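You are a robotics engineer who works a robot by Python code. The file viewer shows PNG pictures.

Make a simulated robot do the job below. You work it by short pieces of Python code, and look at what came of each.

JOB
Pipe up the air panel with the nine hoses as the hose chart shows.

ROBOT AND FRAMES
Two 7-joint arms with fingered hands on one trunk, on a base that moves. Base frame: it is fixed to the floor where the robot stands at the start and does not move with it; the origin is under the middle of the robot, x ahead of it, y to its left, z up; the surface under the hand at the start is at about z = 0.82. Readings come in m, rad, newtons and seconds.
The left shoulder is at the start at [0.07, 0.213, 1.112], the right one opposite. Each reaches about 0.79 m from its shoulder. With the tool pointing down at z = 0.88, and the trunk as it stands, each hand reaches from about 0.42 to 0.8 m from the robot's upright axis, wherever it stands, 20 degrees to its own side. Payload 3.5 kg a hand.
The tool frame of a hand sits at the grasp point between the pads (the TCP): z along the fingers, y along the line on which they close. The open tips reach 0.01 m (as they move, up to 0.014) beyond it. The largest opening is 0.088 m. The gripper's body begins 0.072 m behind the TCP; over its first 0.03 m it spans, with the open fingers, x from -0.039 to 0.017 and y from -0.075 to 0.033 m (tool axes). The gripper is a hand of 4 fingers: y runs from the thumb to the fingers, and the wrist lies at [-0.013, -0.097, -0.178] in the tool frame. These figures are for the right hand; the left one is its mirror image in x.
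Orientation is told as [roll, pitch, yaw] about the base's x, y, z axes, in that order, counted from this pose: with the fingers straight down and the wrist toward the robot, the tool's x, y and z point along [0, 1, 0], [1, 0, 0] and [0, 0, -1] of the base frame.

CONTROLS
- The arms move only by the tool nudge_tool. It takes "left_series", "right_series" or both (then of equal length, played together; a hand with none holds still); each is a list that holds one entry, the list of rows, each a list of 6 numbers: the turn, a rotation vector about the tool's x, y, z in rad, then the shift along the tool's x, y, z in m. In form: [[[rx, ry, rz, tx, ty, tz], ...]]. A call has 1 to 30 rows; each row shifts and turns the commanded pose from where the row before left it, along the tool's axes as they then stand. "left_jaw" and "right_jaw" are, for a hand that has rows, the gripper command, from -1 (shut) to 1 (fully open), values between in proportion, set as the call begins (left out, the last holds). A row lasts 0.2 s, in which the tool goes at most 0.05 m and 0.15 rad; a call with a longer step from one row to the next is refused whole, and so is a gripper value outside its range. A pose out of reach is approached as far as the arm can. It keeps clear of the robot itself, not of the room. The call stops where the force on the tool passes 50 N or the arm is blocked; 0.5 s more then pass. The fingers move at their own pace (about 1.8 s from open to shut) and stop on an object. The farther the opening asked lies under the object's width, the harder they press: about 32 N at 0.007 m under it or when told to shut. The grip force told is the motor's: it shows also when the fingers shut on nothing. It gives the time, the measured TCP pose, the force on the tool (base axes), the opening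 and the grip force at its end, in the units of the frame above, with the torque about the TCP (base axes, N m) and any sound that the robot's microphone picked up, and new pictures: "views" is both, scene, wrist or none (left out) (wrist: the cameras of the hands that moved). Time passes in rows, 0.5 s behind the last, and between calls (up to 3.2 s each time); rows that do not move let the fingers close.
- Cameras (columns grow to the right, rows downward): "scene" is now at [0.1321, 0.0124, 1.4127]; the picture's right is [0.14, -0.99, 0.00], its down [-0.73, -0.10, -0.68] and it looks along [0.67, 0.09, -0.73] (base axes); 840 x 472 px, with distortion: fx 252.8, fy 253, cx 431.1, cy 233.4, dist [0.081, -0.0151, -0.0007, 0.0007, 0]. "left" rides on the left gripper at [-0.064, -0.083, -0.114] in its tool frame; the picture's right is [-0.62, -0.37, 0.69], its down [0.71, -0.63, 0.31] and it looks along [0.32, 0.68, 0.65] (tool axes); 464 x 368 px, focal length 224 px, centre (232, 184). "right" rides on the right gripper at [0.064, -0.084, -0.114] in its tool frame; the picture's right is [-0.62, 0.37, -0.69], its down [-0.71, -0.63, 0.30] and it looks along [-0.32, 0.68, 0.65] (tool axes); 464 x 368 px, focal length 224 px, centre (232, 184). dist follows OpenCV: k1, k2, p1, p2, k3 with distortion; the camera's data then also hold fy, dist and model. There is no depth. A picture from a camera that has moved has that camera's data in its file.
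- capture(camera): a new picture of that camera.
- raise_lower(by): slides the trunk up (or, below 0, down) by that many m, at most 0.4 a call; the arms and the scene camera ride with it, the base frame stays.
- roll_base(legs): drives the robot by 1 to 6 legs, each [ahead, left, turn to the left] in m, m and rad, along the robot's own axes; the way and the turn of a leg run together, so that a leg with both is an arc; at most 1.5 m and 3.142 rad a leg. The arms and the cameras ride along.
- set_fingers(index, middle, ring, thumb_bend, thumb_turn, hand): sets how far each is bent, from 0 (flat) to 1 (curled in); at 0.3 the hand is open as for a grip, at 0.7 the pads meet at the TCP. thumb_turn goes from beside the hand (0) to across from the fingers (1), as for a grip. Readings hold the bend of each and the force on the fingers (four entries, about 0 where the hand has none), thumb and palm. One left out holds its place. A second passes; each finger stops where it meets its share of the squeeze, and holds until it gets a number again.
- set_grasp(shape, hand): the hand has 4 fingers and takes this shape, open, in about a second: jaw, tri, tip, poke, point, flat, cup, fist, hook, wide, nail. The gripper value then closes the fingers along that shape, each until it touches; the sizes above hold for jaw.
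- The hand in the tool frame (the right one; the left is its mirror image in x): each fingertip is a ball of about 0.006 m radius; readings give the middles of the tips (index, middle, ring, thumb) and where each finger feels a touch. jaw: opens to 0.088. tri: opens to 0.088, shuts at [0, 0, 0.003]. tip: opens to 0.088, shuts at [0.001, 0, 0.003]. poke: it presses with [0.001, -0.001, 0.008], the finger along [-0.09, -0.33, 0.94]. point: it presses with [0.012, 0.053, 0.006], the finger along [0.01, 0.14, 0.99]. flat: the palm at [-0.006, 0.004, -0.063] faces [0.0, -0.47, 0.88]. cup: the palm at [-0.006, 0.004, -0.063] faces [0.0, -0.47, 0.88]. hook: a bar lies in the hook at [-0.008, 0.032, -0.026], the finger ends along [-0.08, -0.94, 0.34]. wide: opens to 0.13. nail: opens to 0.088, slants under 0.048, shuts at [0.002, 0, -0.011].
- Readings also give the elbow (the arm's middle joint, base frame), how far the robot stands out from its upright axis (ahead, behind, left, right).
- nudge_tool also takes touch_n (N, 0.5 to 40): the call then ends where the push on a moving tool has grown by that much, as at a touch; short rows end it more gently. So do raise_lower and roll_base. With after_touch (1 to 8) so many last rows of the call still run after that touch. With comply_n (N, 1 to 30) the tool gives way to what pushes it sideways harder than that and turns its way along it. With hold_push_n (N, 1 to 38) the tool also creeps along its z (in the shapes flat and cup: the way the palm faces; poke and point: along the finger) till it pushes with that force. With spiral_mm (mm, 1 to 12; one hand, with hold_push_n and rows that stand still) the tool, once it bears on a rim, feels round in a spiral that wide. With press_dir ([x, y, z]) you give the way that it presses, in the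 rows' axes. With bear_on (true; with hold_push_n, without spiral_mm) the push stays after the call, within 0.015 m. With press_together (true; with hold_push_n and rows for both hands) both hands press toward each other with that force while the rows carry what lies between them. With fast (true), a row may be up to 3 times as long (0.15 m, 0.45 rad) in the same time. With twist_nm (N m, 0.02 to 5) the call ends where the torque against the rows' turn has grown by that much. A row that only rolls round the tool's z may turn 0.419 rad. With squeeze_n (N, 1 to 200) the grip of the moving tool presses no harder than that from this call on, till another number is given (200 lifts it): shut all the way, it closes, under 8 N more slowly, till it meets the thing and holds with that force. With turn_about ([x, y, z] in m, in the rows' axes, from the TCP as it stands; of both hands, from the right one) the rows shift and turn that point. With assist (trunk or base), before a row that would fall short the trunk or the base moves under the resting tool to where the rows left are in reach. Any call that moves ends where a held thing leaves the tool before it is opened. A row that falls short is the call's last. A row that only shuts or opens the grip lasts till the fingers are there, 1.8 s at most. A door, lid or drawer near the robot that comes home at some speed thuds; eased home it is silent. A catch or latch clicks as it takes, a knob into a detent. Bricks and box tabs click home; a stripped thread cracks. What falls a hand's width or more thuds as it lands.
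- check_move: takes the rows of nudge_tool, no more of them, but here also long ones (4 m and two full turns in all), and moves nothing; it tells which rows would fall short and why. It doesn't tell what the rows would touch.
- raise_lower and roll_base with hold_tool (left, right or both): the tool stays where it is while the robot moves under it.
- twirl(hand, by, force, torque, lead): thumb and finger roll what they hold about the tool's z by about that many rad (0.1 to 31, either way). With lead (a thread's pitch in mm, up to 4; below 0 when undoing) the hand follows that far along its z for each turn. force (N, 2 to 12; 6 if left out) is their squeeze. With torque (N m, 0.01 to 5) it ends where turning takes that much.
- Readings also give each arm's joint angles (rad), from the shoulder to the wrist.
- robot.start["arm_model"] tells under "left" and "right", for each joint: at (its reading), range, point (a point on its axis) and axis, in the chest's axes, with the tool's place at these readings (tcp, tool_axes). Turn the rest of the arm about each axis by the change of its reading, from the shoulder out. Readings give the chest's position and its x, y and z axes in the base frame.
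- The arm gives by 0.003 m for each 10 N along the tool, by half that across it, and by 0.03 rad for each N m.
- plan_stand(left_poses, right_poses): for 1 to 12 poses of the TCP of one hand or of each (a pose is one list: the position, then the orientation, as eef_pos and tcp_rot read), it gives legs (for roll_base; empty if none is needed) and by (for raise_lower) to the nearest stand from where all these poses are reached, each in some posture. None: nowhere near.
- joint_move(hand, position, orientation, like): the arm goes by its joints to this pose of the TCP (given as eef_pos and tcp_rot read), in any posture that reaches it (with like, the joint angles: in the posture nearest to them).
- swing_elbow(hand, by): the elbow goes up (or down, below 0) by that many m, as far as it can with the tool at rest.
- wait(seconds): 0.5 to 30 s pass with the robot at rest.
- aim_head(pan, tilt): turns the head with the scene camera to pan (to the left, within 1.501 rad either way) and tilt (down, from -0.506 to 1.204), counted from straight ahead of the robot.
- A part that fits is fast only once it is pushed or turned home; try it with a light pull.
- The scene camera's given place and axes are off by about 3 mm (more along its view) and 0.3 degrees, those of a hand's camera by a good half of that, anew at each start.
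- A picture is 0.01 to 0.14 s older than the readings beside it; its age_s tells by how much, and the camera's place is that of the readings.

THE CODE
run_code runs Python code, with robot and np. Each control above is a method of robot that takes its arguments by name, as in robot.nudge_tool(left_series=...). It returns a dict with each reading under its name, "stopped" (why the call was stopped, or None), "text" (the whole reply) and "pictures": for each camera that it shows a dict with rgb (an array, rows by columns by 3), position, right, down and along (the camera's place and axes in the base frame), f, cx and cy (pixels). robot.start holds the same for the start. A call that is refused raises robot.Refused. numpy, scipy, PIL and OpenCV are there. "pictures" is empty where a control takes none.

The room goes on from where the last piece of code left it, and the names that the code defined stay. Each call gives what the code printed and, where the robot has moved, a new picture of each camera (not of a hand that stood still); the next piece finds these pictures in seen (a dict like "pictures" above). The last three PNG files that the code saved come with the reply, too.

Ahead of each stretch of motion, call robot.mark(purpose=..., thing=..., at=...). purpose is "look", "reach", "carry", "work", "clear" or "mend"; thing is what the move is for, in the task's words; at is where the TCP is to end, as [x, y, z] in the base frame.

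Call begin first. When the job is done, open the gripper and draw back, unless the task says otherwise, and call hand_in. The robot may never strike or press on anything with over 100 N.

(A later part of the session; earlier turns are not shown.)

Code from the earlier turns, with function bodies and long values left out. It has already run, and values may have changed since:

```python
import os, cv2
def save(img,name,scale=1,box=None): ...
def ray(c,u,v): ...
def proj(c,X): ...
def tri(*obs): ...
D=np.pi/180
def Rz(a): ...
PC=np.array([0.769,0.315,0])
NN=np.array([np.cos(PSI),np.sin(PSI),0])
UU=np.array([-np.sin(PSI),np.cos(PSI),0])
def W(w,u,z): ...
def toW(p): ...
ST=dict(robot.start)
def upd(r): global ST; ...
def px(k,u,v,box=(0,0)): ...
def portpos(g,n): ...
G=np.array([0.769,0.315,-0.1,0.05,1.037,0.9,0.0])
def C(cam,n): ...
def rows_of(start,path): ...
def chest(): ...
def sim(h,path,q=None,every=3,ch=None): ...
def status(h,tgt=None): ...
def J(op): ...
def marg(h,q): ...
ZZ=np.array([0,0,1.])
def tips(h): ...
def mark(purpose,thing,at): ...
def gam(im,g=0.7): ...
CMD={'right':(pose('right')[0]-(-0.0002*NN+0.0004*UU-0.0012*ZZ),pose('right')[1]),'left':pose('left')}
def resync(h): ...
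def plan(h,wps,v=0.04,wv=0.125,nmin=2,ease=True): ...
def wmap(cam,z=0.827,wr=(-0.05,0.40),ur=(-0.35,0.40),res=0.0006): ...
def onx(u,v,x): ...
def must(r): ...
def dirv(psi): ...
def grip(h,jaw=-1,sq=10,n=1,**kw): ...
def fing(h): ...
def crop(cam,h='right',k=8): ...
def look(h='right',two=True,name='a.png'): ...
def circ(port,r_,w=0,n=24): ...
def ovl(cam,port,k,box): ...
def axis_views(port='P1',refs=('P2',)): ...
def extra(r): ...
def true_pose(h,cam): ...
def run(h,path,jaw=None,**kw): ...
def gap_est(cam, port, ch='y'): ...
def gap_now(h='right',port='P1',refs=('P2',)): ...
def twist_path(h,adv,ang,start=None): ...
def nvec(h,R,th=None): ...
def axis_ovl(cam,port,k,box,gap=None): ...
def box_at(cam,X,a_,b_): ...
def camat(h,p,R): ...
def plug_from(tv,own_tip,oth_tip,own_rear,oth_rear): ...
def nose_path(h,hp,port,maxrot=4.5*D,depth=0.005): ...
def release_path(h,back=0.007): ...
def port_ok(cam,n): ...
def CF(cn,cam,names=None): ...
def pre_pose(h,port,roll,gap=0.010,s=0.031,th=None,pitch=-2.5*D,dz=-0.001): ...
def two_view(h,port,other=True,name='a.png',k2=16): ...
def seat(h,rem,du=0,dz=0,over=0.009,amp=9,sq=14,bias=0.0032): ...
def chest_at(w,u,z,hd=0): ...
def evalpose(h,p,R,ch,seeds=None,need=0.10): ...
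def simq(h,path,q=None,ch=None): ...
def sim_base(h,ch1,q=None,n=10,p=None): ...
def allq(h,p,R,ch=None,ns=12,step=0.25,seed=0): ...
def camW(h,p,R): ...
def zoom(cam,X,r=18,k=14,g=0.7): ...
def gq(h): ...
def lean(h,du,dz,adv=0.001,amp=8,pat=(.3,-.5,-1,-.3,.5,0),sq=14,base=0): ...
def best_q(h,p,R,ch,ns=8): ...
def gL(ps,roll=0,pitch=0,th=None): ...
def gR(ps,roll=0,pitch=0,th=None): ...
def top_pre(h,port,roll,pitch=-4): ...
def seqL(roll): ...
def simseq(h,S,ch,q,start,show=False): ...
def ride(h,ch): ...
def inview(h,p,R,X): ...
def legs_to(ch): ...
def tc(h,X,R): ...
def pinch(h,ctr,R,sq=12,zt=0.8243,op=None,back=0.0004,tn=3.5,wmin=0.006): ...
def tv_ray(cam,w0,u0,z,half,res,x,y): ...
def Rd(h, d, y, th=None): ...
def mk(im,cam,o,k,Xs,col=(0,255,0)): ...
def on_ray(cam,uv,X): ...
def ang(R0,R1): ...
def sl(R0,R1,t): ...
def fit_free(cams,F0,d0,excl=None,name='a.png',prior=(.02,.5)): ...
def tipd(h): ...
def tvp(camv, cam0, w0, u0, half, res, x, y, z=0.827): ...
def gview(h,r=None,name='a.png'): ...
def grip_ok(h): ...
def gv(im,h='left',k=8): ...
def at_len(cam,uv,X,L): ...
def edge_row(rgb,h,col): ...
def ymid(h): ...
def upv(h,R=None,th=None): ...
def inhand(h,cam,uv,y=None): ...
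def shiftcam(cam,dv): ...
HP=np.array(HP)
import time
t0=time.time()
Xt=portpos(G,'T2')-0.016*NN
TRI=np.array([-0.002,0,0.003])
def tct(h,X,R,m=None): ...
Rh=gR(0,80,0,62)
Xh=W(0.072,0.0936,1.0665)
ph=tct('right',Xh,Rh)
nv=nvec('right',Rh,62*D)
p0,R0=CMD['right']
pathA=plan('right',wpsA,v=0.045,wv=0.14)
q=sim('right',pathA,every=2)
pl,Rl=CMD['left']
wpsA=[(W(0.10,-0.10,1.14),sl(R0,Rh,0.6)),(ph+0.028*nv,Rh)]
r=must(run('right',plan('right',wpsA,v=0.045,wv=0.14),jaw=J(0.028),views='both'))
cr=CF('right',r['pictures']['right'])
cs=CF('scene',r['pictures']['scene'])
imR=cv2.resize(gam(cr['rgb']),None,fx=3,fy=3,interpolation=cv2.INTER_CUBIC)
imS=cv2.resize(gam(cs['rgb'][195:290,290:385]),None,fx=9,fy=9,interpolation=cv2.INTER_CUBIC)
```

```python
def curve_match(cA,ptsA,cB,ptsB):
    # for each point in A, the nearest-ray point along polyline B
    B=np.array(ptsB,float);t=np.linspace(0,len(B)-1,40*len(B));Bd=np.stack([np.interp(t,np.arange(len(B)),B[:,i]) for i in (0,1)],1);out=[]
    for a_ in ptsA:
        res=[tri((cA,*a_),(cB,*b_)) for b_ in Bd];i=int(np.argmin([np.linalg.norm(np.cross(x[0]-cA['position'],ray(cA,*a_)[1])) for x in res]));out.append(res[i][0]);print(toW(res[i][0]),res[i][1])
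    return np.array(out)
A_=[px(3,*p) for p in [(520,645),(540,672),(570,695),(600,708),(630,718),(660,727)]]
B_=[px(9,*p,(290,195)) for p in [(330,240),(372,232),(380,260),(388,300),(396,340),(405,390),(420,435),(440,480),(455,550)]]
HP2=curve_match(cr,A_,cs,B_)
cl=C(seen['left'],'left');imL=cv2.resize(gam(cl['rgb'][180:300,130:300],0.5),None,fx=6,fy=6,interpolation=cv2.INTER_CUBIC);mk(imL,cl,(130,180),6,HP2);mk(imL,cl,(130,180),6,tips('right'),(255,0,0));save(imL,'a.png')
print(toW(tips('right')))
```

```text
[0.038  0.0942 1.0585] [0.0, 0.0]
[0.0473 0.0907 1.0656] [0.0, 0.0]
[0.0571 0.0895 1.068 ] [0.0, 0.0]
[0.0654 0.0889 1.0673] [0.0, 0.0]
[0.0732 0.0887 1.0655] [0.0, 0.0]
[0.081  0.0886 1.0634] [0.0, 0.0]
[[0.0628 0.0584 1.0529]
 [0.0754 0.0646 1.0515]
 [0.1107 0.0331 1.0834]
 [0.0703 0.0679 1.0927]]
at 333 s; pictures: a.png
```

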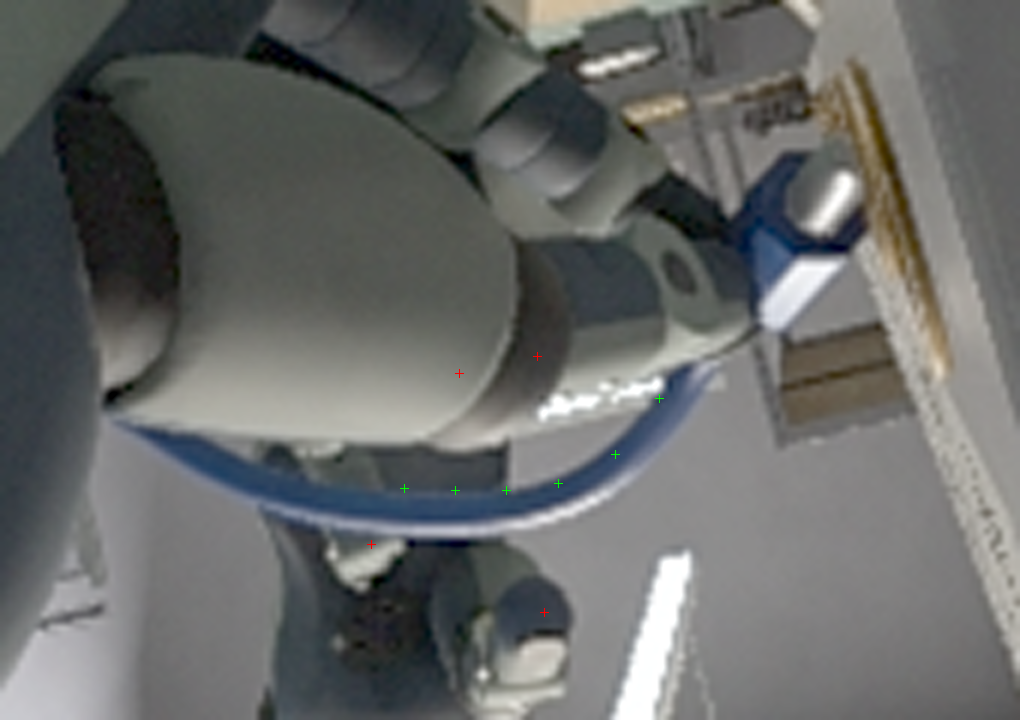

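```python
TRI=np.array([0.0003,-0.0006,0.0025])
Rh=gR(0,82,8,74);Xh=W(0.070,0.0893,1.068);ph=tct('right',Xh,Rh)
path=plan('right',[(ph,Rh)],v=0.02,wv=0.1);q=sim('right',path,every=9)
if marg('right',q)>0.12:
    r=must(run('right',path))
    r=grip('right',sq=7,n=3,views='both')
    cr=C(r['pictures']['right'],'right');cs=CF('scene',r['pictures']['scene'])
    imR=cv2.resize(gam(cr['rgb'][160:280,130:290]),None,fx=7,fy=7,interpolation=cv2.INTER_CUBIC)
    imS=cv2.resize(gam(cs['rgb'][195:290,290:385]),None,fx=9,fy=9,interpolation=cv2.INTER_CUBIC)
    save(imR,'a.png');save(imS,'b.png');print(ST['right_fingertips']);status('left')
```

```text
3 [ 1.6  -0.14  1.54  0.65  0.8  -0.45  0.97] e0.000 m0.26 elb [ 0.4  -0.18  1.23] chart [0.281, 0.184, 0.161, 0.161, 0.215]
right W[0.0706 0.0873 1.0674] F[0.5, -0.4, 1.1] w0.0288 grip0.0 stop=None err [-0.3  0.4 -0.2] 0.006 
   q [ 1.6  -0.11  1.56  0.71  0.8  -0.42  0.98] elb [ 0.4  -0.19  1.23] chart [0.28, 0.184, 0.162, 0.162, 0.214] chestz 1.2206
right W[0.0703 0.0869 1.0676] F[-0.2, -0.1, 0.1] w0.0000 grip7.4 stop=None 
   q [ 1.6  -0.11  1.56  0.71  0.8  -0.42  0.98] elb [ 0.4  -0.19  1.23] chart [0.28, 0.184, 0.162, 0.162, 0.214] chestz 1.2206
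   tips [0.0069, 0.0017, 0.0027] [0.0002, -0.0126, 0.0041] ff [0.0, 0.1, 0.0, 0.1, 0.0, 0.0] touch [[0.0014, 0.0112, 0.0028], None, None, [-0.0036, -0.0027, 0.001]] t 337.4
  refs ['T1', 'P5', 'P6', 'P7', 'P8', 'P9'] camfix scene [ 0.1  0.1 -0.1 -1.   0.3  0.3] [-0.02 -0.06  0.03  0.09 -0.05 -0.02  0.01  0.02  0.   -0.07  0.07  0.09]
[[0.0069, 0.0017, 0.0027], [-0.007, 0.0031, 0.004], [-0.0215, -0.0049, -0.0527], [0.0002, -0.0126, 0.0041]]
left W[0.0234 0.1387 1.0365] F[-0.4, 0.6, -0.6] w0.0000 grip3.4 stop=None 
   q [ 1.39  0.79  0.86  0.86 -0.99 -0.8   2.52] elb [0.34 0.37 1.16] chart [0.591, 0.564, 0.528, 0.362, 0.514] chestz 1.2206
at 337 s; pictures: scene, right, a.png, b.png
```

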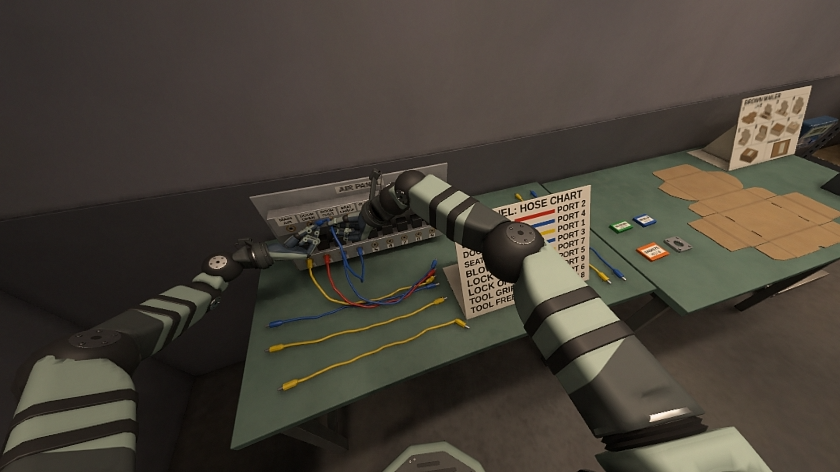

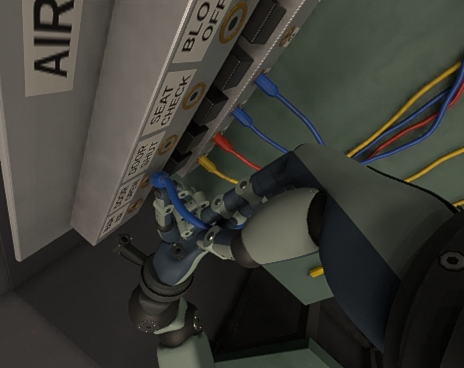

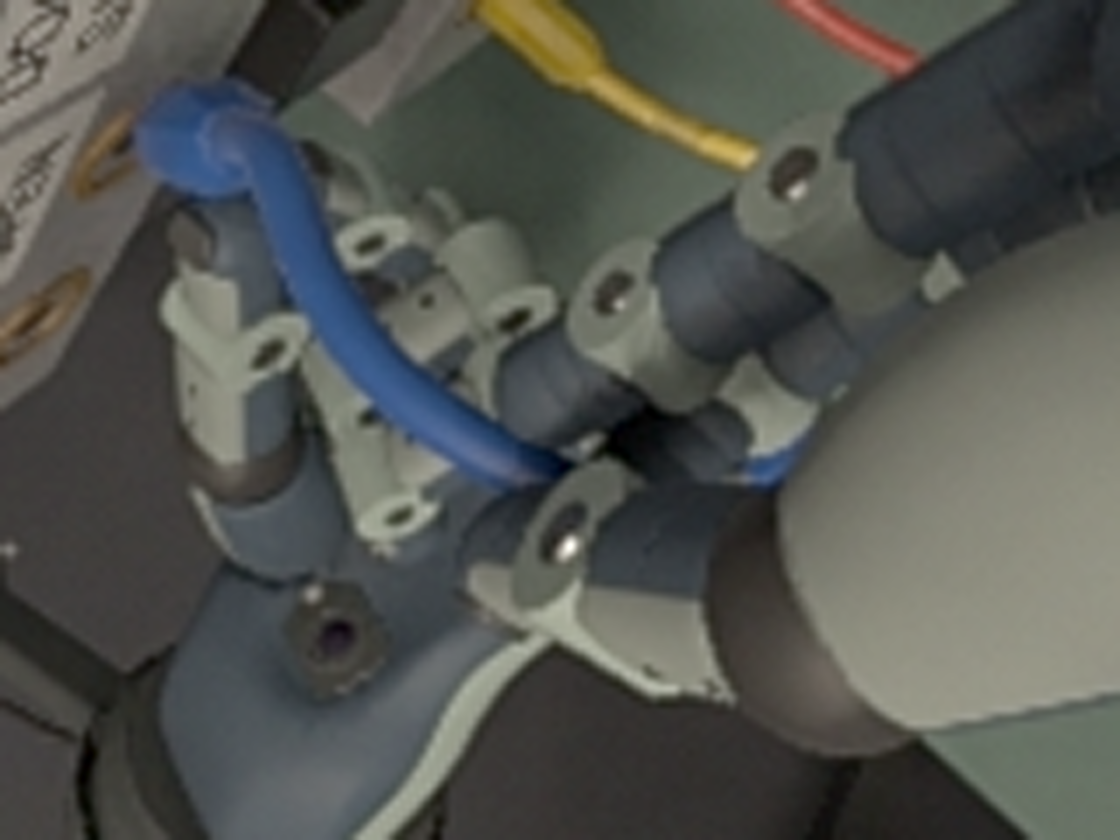

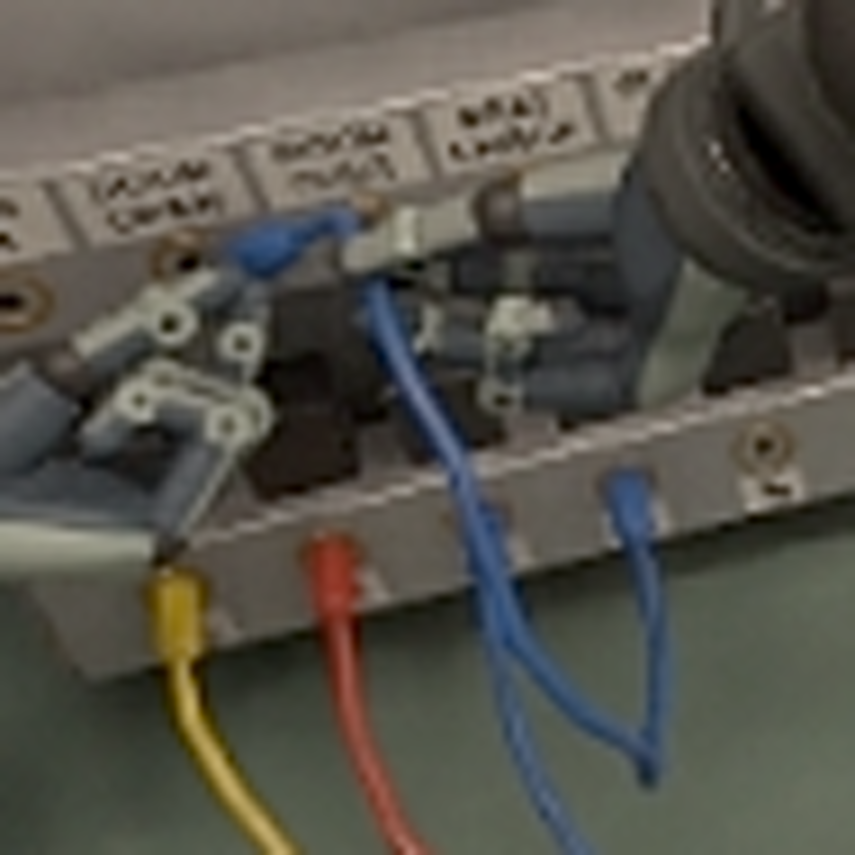

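```python
print('\n'.join(l for l in ST['text'].split('\n') if l.startswith('right')))
cl=C(robot.capture(camera='left')['pictures']['left'],'left');imL=cv2.resize(gam(cl['rgb'][200:320,130:300],0.5),None,fx=6,fy=6,interpolation=cv2.INTER_CUBIC);mk(imL,cl,(130,200),6,tips('right'),(255,0,0));save(imL,'a.png')
imR=cv2.resize(gam(cr['rgb'][200:260,180:260],0.5),None,fx=14,fy=14,interpolation=cv2.INTER_CUBIC);mk(imR,cr,(180,200),14,tips('right'),(255,0,0));save(imR,'b.png')
```

```text
right_eef_pos: [0.7147, 0.4095, 1.0676]
right_tcp_rot: [1.1, 1.375, -0.867]
right_contact_force: [-0.2, -0.1, 0.1]
right_mean force: [0.01, -0.12, -0.04]
right_wrist_torque: [-0.02, -0.01, -0.01]
right_width: 0.0
right_grip_force: 7.4
right_shape: tri
right_bend: [0.7, 0.7, 1.0, 0.7, 1.0]
right_finger forces: [0.0, 0.1, 0.0, 0.1, 0.0, 0.0]
right_fingertips: [[0.0069, 0.0017, 0.0027], [-0.007, 0.0031, 0.004], [-0.0215, -0.0049, -0.0527], [0.0002, -0.0126, 0.0041]]
right_joint angles: [1.597, -0.108, 1.559, 0.714, 0.798, -0.417, 0.979]
right_elbow: [0.359, 0.1644, 1.2278]
right joints allow a turn about the tool's z of: [0.175, -2.094]
at 337 s; pictures: a.png, b.png
```

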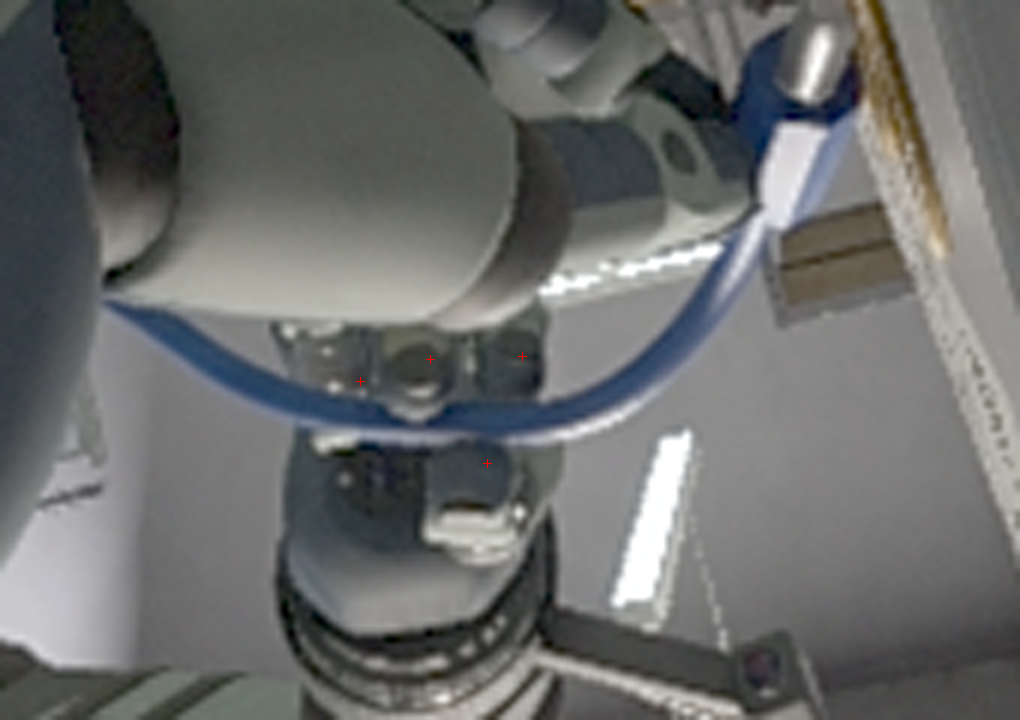

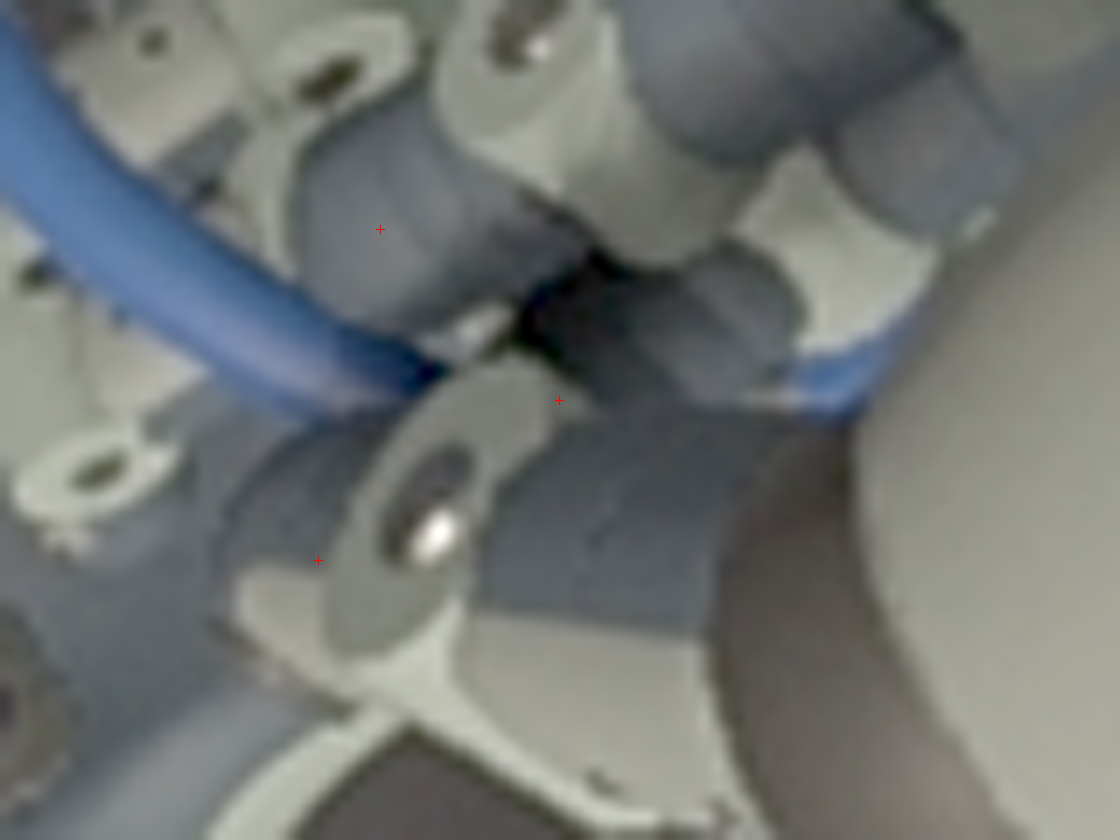

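```python
def run2(pL,pR,jl=None,jr=None,**kw):
    n=max(len(pL),len(pR));pL=pL+[pL[-1]]*(n-len(pL));pR=pR+[pR[-1]]*(n-len(pR));rl=rows_of(CMD['left'],pL);rr=rows_of(CMD['right'],pR)
    for i in range(0,n,30):
        a_=dict(left_series=[rl[i:i+30]],right_series=[rr[i:i+30]])
        if jl is not None: a_['left_jaw']=float(jl)
        if jr is not None: a_['right_jaw']=float(jr)
        r=upd(robot.nudge_tool(**a_,**kw))
        if r['stopped']: break
    for h,pp in (('left',pL),('right',pR)): resync(h);status(h,pp[-1])
    return r
_upd=upd
def upd(r):
    global ST
    ST={**ST,**r}
    for h in ('left','right'):
        if h+'_fingertips' in r and h+'_touch' not in r: ST[h+'_touch']=[None]*4
    return r
save(wmap(cs,wr=(-0.02,0.42),ur=(-0.25,0.42),res=0.0005),'a.png')
resync('left');pl,Rl=CMD['left']
Rlp=Rz(-8*D)@Rl;plp=W(0.10,0.45,1.07)-Rlp@np.array([-0.064,-0.084,-0.114]);print('park tcp',toW(plp))
c_=camat('left',plp,Rlp);print(proj(c_,np.array([portpos(G,'T2'),portpos(G,'T2')-0.05*NN,portpos(G,'T1'),portpos(G,'T4'),portpos(G,'P5')])))
pathL=plan('left',[(pl-0.03*Rl[:,2]-0.01*NN,Rl),(plp,Rlp)],v=0.035);qL=sim('left',pathL,every=3)
Rb=gR(5,78,18,74);pathR=plan('right',[(tct('right',W(0.125,0.095,1.06),Rb),Rb)],v=0.015);qR=sim('right',pathR)
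for st in [(0.69,0.15,3),(0.68,0.13,8),(0.68,0.16,8)]:
    ch=chest_at(st[0],st[1],1.2206,st[2]*D);print(st)
    a_=sim_base('left',ch,qL,p=pathL[-1]);print(' L',np.round(a_[0],2),a_[1:])
    a_=sim_base('right',ch,qR,p=pathR[-1]);print(' R',np.round(a_[0],2),a_[1:])
    def gp(w,u,z,ps,ro,pi=0,th=76): R=gR(ps,ro,pi,th);return (tct('right',W(w,u,z),R),R)
    S=[('lay',[gp(.20,.17,1.0,45,45,15),gp(.262,.25,.90,95,10,5),gp(.262,.245,.838,100,0)]),('pick',[gp(.27,.29,.86,100,0),gp(.276,.323,.827,100,0)]),
       ('carry',[gp(.26,.31,.88,90,10),gp(.16,.23,.98,40,45),gp(.06,.15,1.03,0,78),gp(.014,.15,1.0285,0,78)])]
    simseq('right',S,ch,a_[0],pathR[-1],show=True)
```

```text
park tcp [0.1386 0.3002 1.0845]
[[366.4489 133.0451]
 [323.9212 146.3706]
 [381.613  120.9425]
 [348.0166 147.7559]
 [319.2721  83.4263]]
2 [ 1.42  0.97  0.76  1.02 -1.11 -0.86  2.49] e0.000 m0.35 elb [0.37 0.41 1.17] chart [0.615, 0.623, 0.587, 0.406, 0.561]
5 [ 1.4   1.18  0.88  1.04 -1.23 -1.15  2.61] e0.000 m0.24 elb [0.41 0.46 1.18] chart [0.619, 0.691, 0.667, 0.472, 0.626]
7 [ 1.34  1.26  1.08  1.04 -1.21 -1.31  2.68] e0.000 m0.26 elb [0.43 0.47 1.18] chart [0.619, 0.711, 0.695, 0.497, 0.649]
2 [ 1.54  0.06  1.62  1.1   0.76 -0.17  0.96] e0.000 m0.46 elb [ 0.4  -0.24  1.21] chart [0.277, 0.179, 0.164, 0.164, 0.206]
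4 [ 1.52  0.11  1.62  1.24  0.73 -0.08  0.95] e0.000 m0.52 elb [ 0.4  -0.26  1.21] chart [0.278, 0.181, 0.169, 0.169, 0.206]
(0.69, 0.15, 3)
 L [ 1.71  0.67  0.52  1.24 -1.13 -0.81  2.51] (0.19, 0.631, 0.0)
 R [ 1.46  0.91  1.68  1.79  0.75 -0.05  0.98] (0.6, 0.168, 0.0)
lay [ 1.51  0.07  1.05  1.76  0.76  0.79 -0.09] 0.4 0.178 0.0
pick [ 1.42 -0.18  1.1   1.5   0.85  0.75 -0.05] 0.22 0.258 0.0
carry [ 1.54  0.15  1.75  0.42  1.19 -0.41  0.6 ] 0.04 0.177 0.0
(0.68, 0.13, 8)
 L [ 1.63  0.61  0.63  1.14 -1.13 -0.9   2.55] (0.2, 0.631, 0.0)
 R [1.44 1.03 1.7  1.92 0.74 0.03 1.05] (0.59, 0.167, 0.0)
lay [1.48 0.1  1.09 1.8  0.88 0.85 0.03] 0.35 0.177 0.0
pick [ 1.41 -0.16  1.13  1.51  0.94  0.8   0.05] 0.25 0.245 0.0
carry [ 1.43  0.41  1.95  0.87  1.19 -0.17  0.78] 0.02 0.156 0.0
(0.68, 0.16, 8)
 L [ 1.68  0.55  0.56  1.21 -1.11 -0.79  2.51] (0.19, 0.633, 0.0)
 R [ 1.44  1.11  1.7   1.92  0.74 -0.04  1.  ] (0.59, 0.168, 0.0)
lay [ 1.45  0.23  1.12  1.88  0.85  0.9  -0.06] 0.34 0.178 0.0
pick [ 1.37 -0.03  1.18  1.63  0.95  0.87  0.  ] 0.37 0.235 0.0
carry [ 1.43  0.48  1.93  0.91  1.19 -0.21  0.76] 0.02 0.165 0.0
at 337 s; pictures: a.png
```

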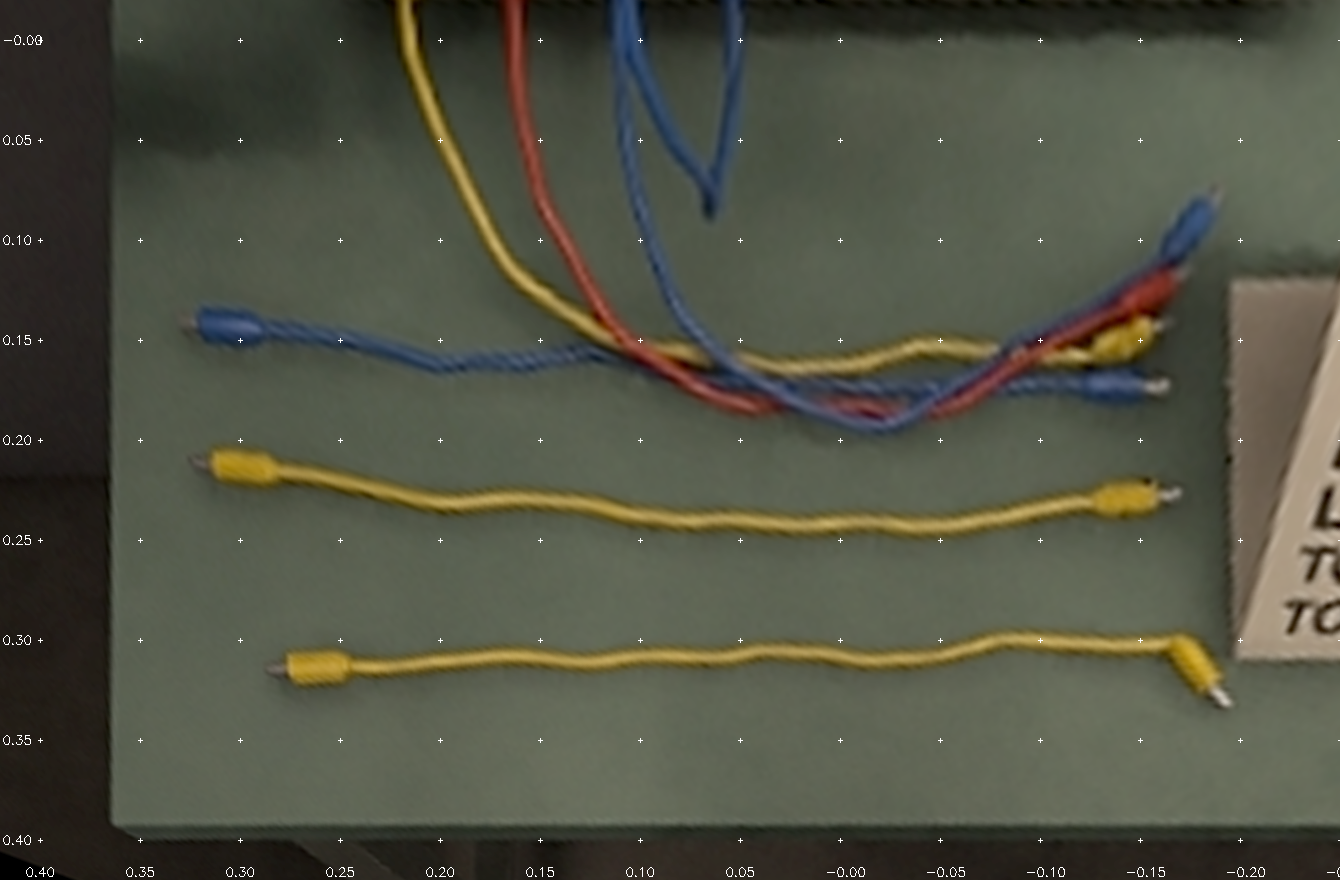

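```python
mark('mend','blue hose for DOOR OPEN (left hand lets go, right hand holds the hose)',pathR[-1][0])
pathL=plan('left',[(pl+0.03*UU-0.018*NN-0.005*ZZ,Rl),(plp,Rlp)],v=0.035)
pathR=[CMD['right']]*1+plan('right',[(tct('right',W(0.125,0.095,1.06),Rb),Rb)],v=0.012)
r=must(run2(pathL,pathR,jl=J(0.03),views='both'))
cr=CF('right',r['pictures']['right']);cs=CF('scene',r['pictures']['scene']);cl=CF('left',r['pictures']['left'])
save(np.hstack([cv2.resize(gam(c_['rgb']),None,fx=2,fy=2,interpolation=cv2.INTER_CUBIC) for c_ in (cl,cr)]),'a.png')
save(cv2.resize(gam(cs['rgb'][195:320,270:400]),None,fx=7,fy=7,interpolation=cv2.INTER_CUBIC),'b.png');print(ST['right_fingertips'])
```

```text
left W[0.1394 0.2999 1.0838] F[-0.4, 0.0, -0.6] w0.0303 grip0.0 stop=None err [ 0.8 -0.3 -0.7] 0.005 
   q [ 1.4   1.29  1.02  1.1  -1.13 -1.29  2.6 ] elb [0.44 0.48 1.19] chart [0.619, 0.713, 0.695, 0.497, 0.649] chestz 1.2189
right W[0.1277 0.0937 1.0593] F[0.2, -0.2, -1.1] w0.0000 grip6.6 stop=None err [ 2.   1.2 -0.3] 0.006 
   q [ 1.5   0.13  1.67  1.26  0.77 -0.05  0.93] elb [ 0.41 -0.26  1.2 ] chart [0.276, 0.181, 0.17, 0.17, 0.205] chestz 1.2189
  refs ['T1', 'T2', 'T3', 'T4', 'P5'] camfix right [-0.3  0.7 -1.  -0.8  0.1 -1. ] [ 0.03  0.11 -0.02  0.1  -0.06  0.03 -0.06 -0.11  0.13  0.01]
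  refs ['T1', 'T2', 'T3', 'T4', 'T5', 'T6', 'T7', 'P8'] camfix scene [ 0.   0.1 -0.1 -0.7  0.2 -0.5] [-0.01  0.02 -0.07  0.06 -0.04  0.03  0.03  0.    0.   -0.03  0.26 -0.04 -0.21 -0.09  0.05  0.09]
  refs ['T4'] camfix left [-0.1 -0.6 -0.1  1.8 -0.1 -1. ] [-0.01 -0.13]
[[0.0069, 0.0017, 0.0027], [-0.007, 0.0031, 0.004], [-0.0216, -0.0041, -0.0549], [0.0002, -0.0126, 0.0041]]
at 340 s; pictures: scene, right, left, a.png, b.png
```

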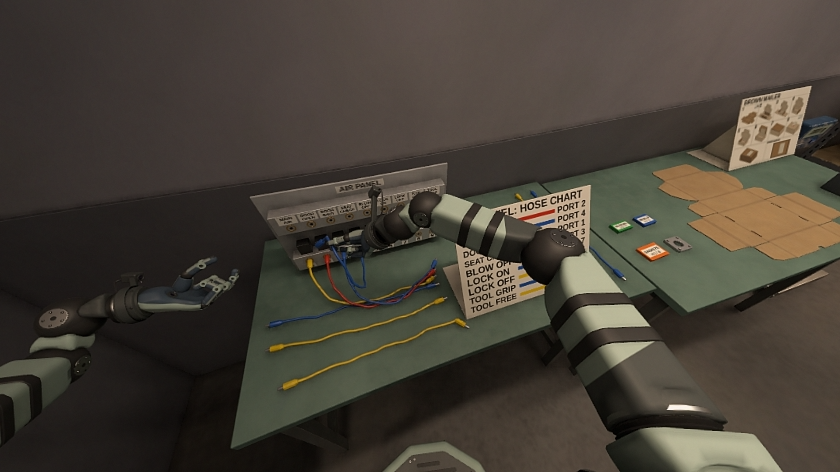

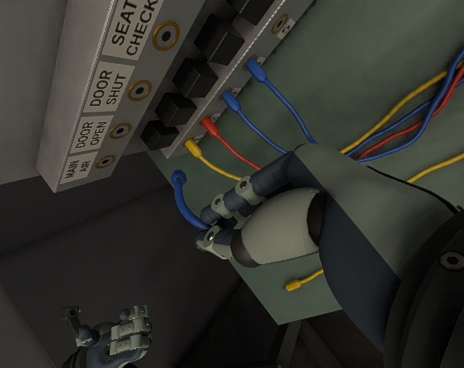

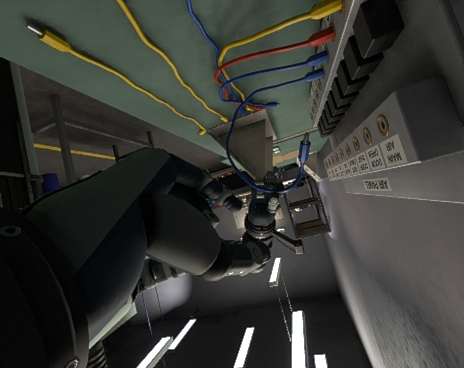

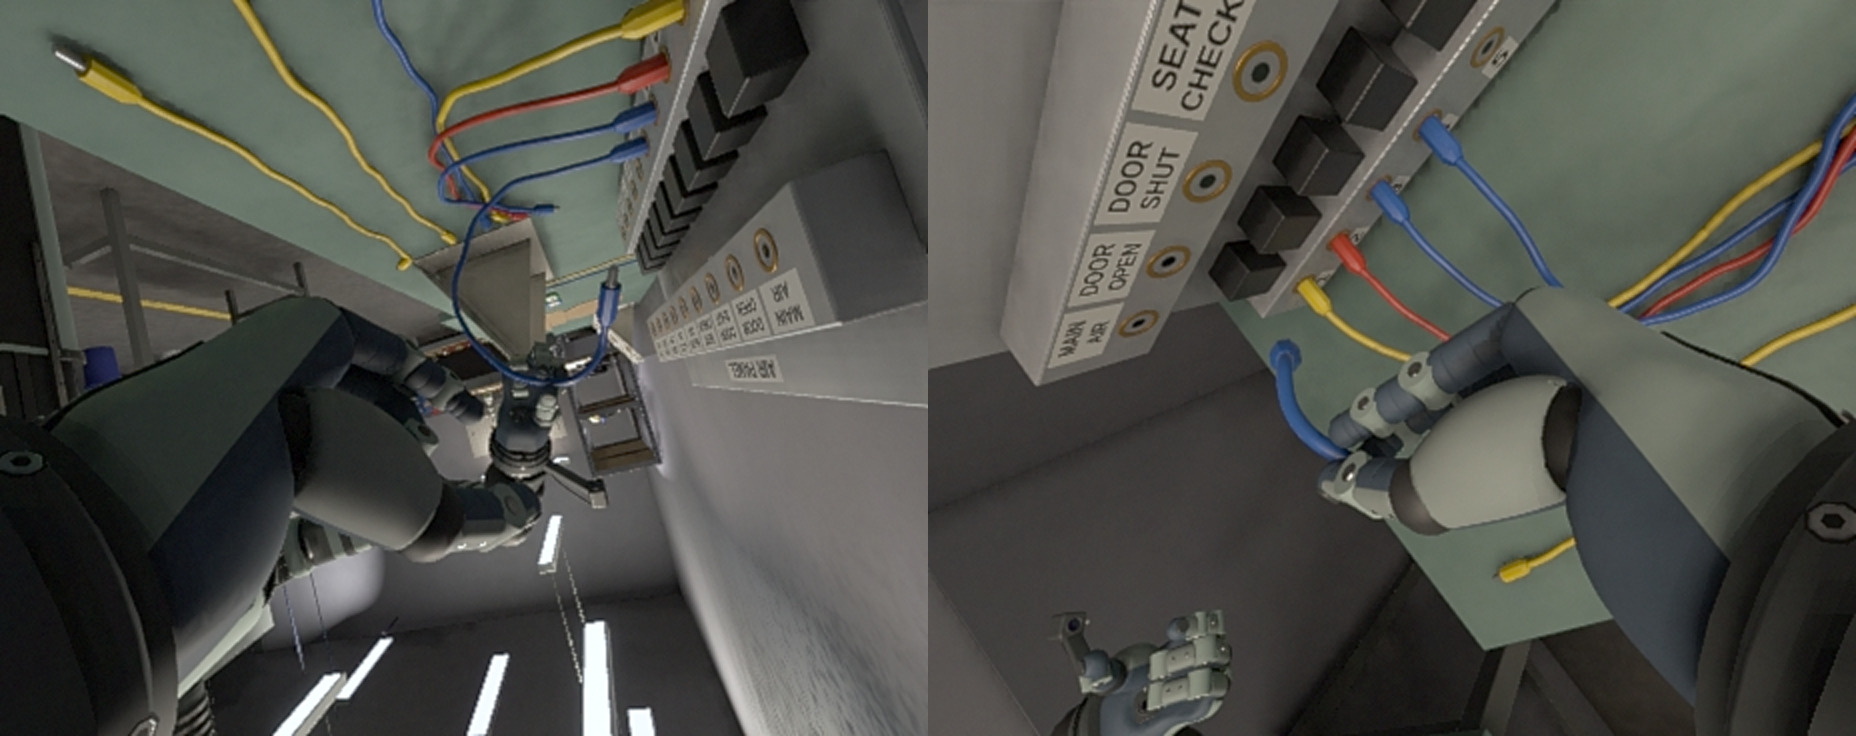

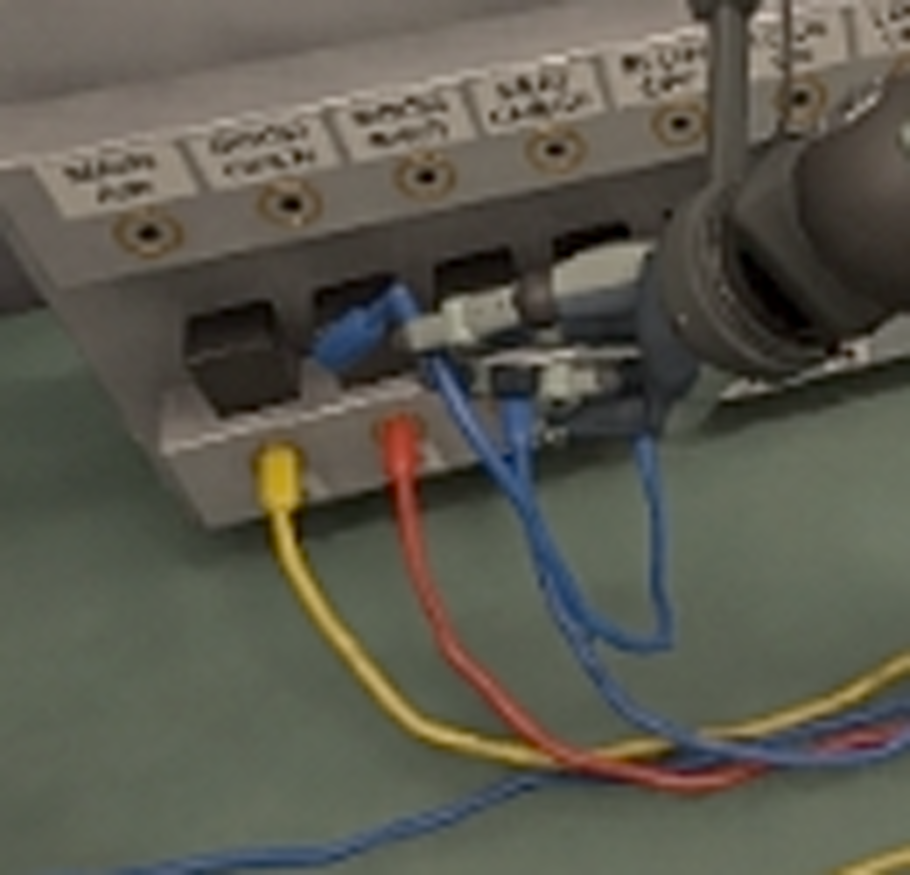

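```python
def gp(w,u,z,ps,ro,pi=0,th=76): R=gR(ps,ro,pi,th);return (tct('right',W(w,u,z),R),R)
ch=chest_at(0.685,0.155,chest()[0][2],6*D)
mark('mend','blue hose for DOOR OPEN (lay its plug on the bench to grip it anew)',gp(.25,.22,.84,100,0)[0])
r=upd(robot.roll_base(legs=legs_to(ch),hold_tool='both'));resync('left');resync('right');status('left');status('right');print(toW(chest()[0]),ST['robot x, y, heading'])
if not r['stopped']:
    path=plan('right',[gp(.19,.16,1.02,40,50,18),gp(.243,.245,.935,90,8,10)],v=0.03,wv=0.12)
    q=sim('right',path,every=3)
    r=must(run('right',path,views='both'))
    cr=C(r['pictures']['right'],'right');cs=CF('scene',r['pictures']['scene']);cl=C(robot.capture(camera='left')['pictures']['left'],'left')
    save(np.hstack([cv2.resize(gam(c_['rgb']),None,fx=2,fy=2,interpolation=cv2.INTER_CUBIC) for c_ in (cl,cr)]),'a.png')
    save(zoom(cs,W(0.22,0.24,0.88),80,6)[0],'b.png');print(zoom(cs,W(0.22,0.24,0.88),80,6)[1])
```

```text
left W[0.1396 0.2968 1.0852] F[-0.8, -0.3, -0.3] w0.0303 grip0.1 stop=None 
   q [ 1.72  0.66  0.62  1.31 -0.98 -0.84  2.42] elb [0.42 0.56 1.22] chart [0.743, 0.738, 0.691, 0.493, 0.645] chestz 1.2116
right W[0.1277 0.0902 1.0603] F[-0.4, -1.1, 0.8] w0.0000 grip7.0 stop=None 
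   q [ 1.48  1.03  1.7   1.89  0.76 -0.04  1.02] elb [ 0.4  -0.27  1.2 ] chart [0.265, 0.179, 0.167, 0.167, 0.202] chestz 1.2116
[0.6829 0.1513 1.2116] [0.1106, 0.5436, -0.004]
2 [ 1.56  0.92  1.65  1.91  0.9  -0.02  0.88] e0.000 m0.56 elb [ 0.37 -0.25  1.21] chart [0.251, 0.201, 0.204, 0.204, 0.253]
5 [1.64 0.75 1.58 1.9  1.04 0.02 0.74] e0.000 m0.42 elb [ 0.34 -0.21  1.23] chart [0.236, 0.22, 0.254, 0.254, 0.317]
8 [1.66 0.61 1.51 1.94 1.06 0.18 0.59] e0.000 m0.40 elb [ 0.32 -0.17  1.23] chart [0.226, 0.225, 0.298, 0.3, 0.373]
11 [1.66 0.46 1.43 1.97 1.06 0.38 0.43] e0.000 m0.40 elb [ 0.31 -0.13  1.23] chart [0.224, 0.224, 0.339, 0.344, 0.425]
14 [1.65 0.3  1.34 1.95 1.05 0.56 0.26] e0.000 m0.42 elb [ 0.3  -0.09  1.23] chart [0.232, 0.232, 0.375, 0.381, 0.465]
15 [1.65 0.28 1.33 1.94 1.04 0.58 0.23] e0.000 m0.42 elb [ 0.3  -0.08  1.23] chart [0.234, 0.234, 0.379, 0.385, 0.469]
right W[0.2415 0.2466 0.9365] F[-0.3, -1.0, 0.9] w0.0000 grip7.3 stop=None err [-0.6  2.9 -0.6] 0.003 
   q [1.64 0.28 1.32 1.94 1.02 0.6  0.22] elb [ 0.3  -0.08  1.23] chart [0.238, 0.238, 0.381, 0.387, 0.471] chestz 1.2174
  refs ['T1', 'T2', 'T3', 'T4', 'T5', 'T6', 'T7', 'T8', 'T9'] camfix scene [ 0.   0.1  0.1 -0.4 -0.  -0.6] [ 0.04  0.08  0.02  0.05  0.05  0.04 -0.01 -0.04  0.01 -0.05 -0.05 -0.04 -0.08 -0.01 -0.02  0.    0.04 -0.02]
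(321, 226)
at 348 s; pictures: scene, right, a.png, b.png
```

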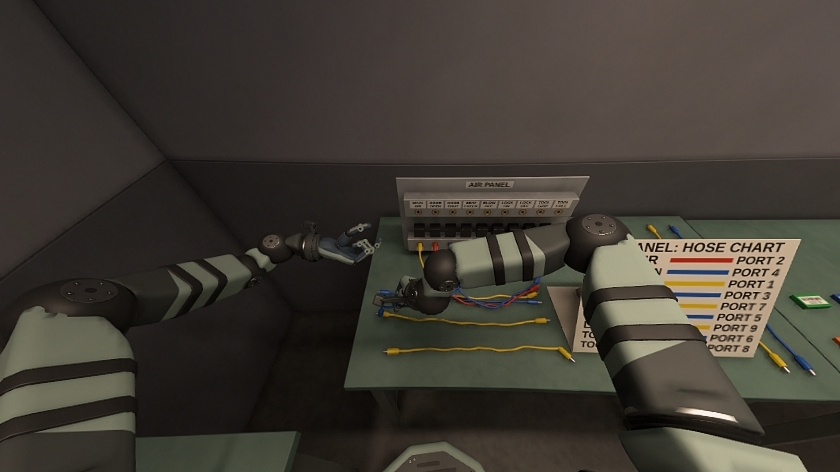

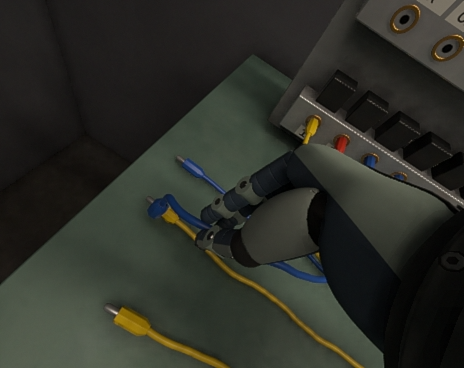

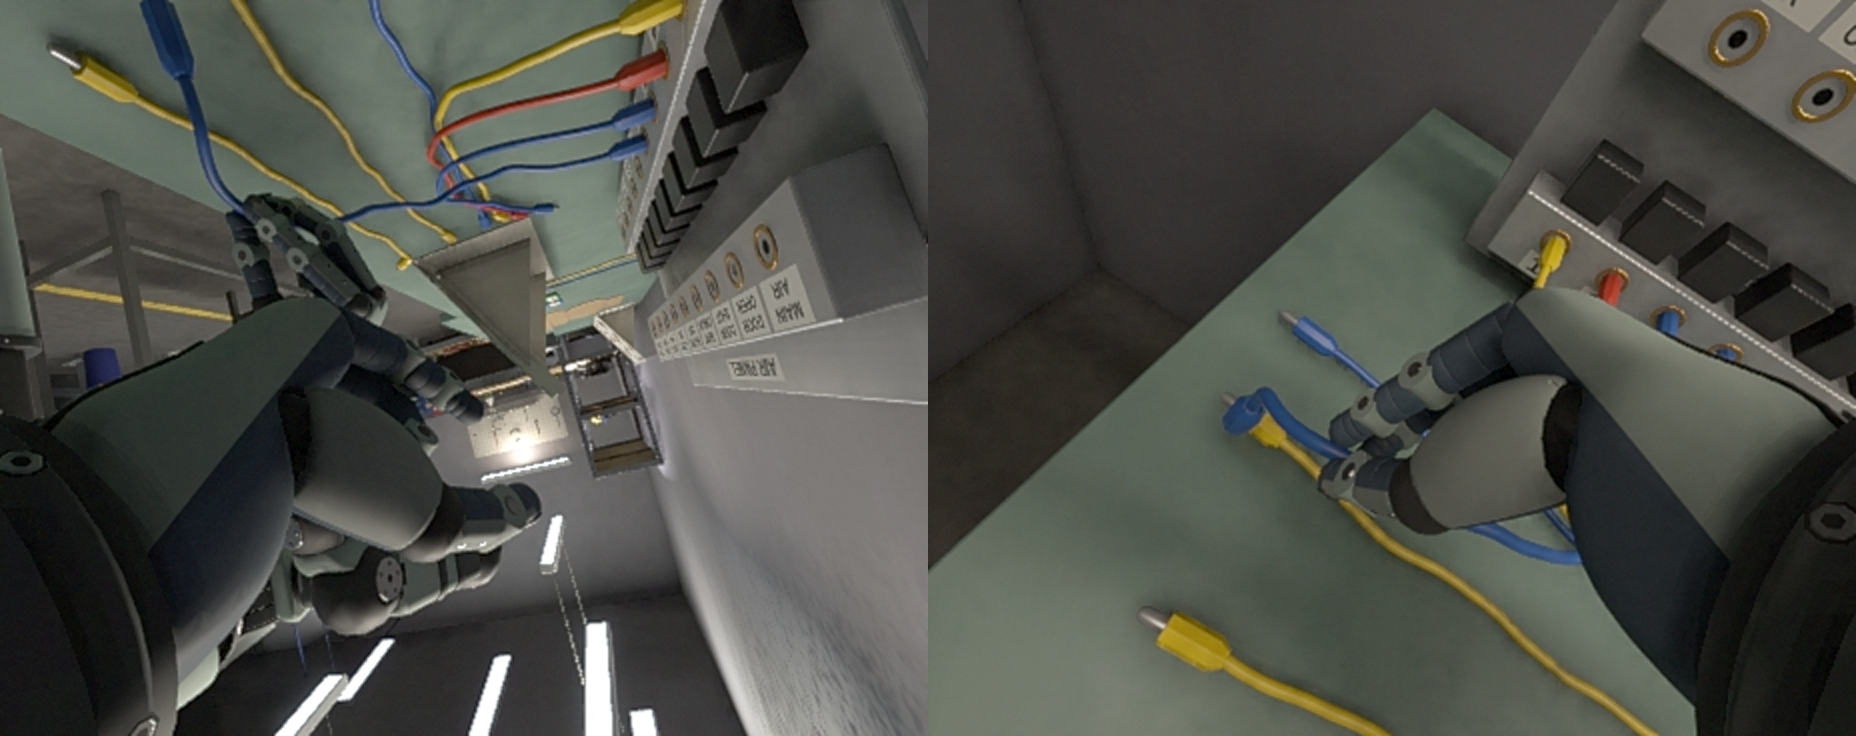

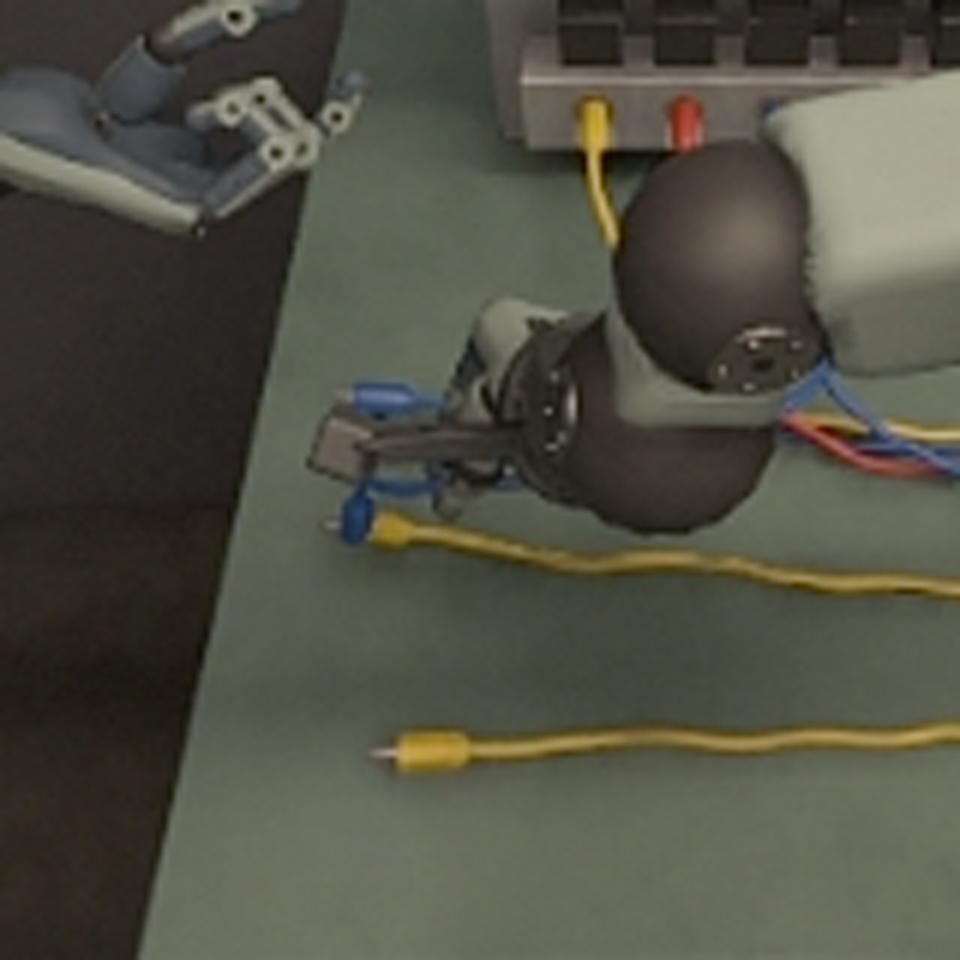

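```python
X,e=tri((cl,*px(2,185,78)),(cs,*px(6,361,496,(321,226))),(cr,*px(2,1255-928,403)));print('rear',toW(X),e)
Xf=at_len(cr,px(2,1236-928,424),X,0.0305);print('front',toW(Xf),proj(cl,Xf)*2,(proj(cs,Xf)-[321,226])*6)
X2,e=tri((cs,*px(6,354,533,(321,226))),(cr,*px(2,1236-928,424)));print(toW(X2),e)
print('grip',toW(tips('right')))
save(wmap(cr,wr=(0.1,0.42),ur=(0.1,0.42),res=0.0004),'a.png')
```

```text
rear [0.2317 0.2924 0.8937] [0.0005, 0.001, 0.0007]
front [0.2337 0.2984 0.8638] [[153.9873   9.6439]] [[356.0501 529.4896]]
[0.2324 0.3002 0.8601] [0.001, 0.001]
grip [[0.24   0.254  0.9366]
 [0.2392 0.2419 0.9296]
 [0.2389 0.2046 0.978 ]
 [0.2542 0.2484 0.9349]]
at 348 s; pictures: a.png
```

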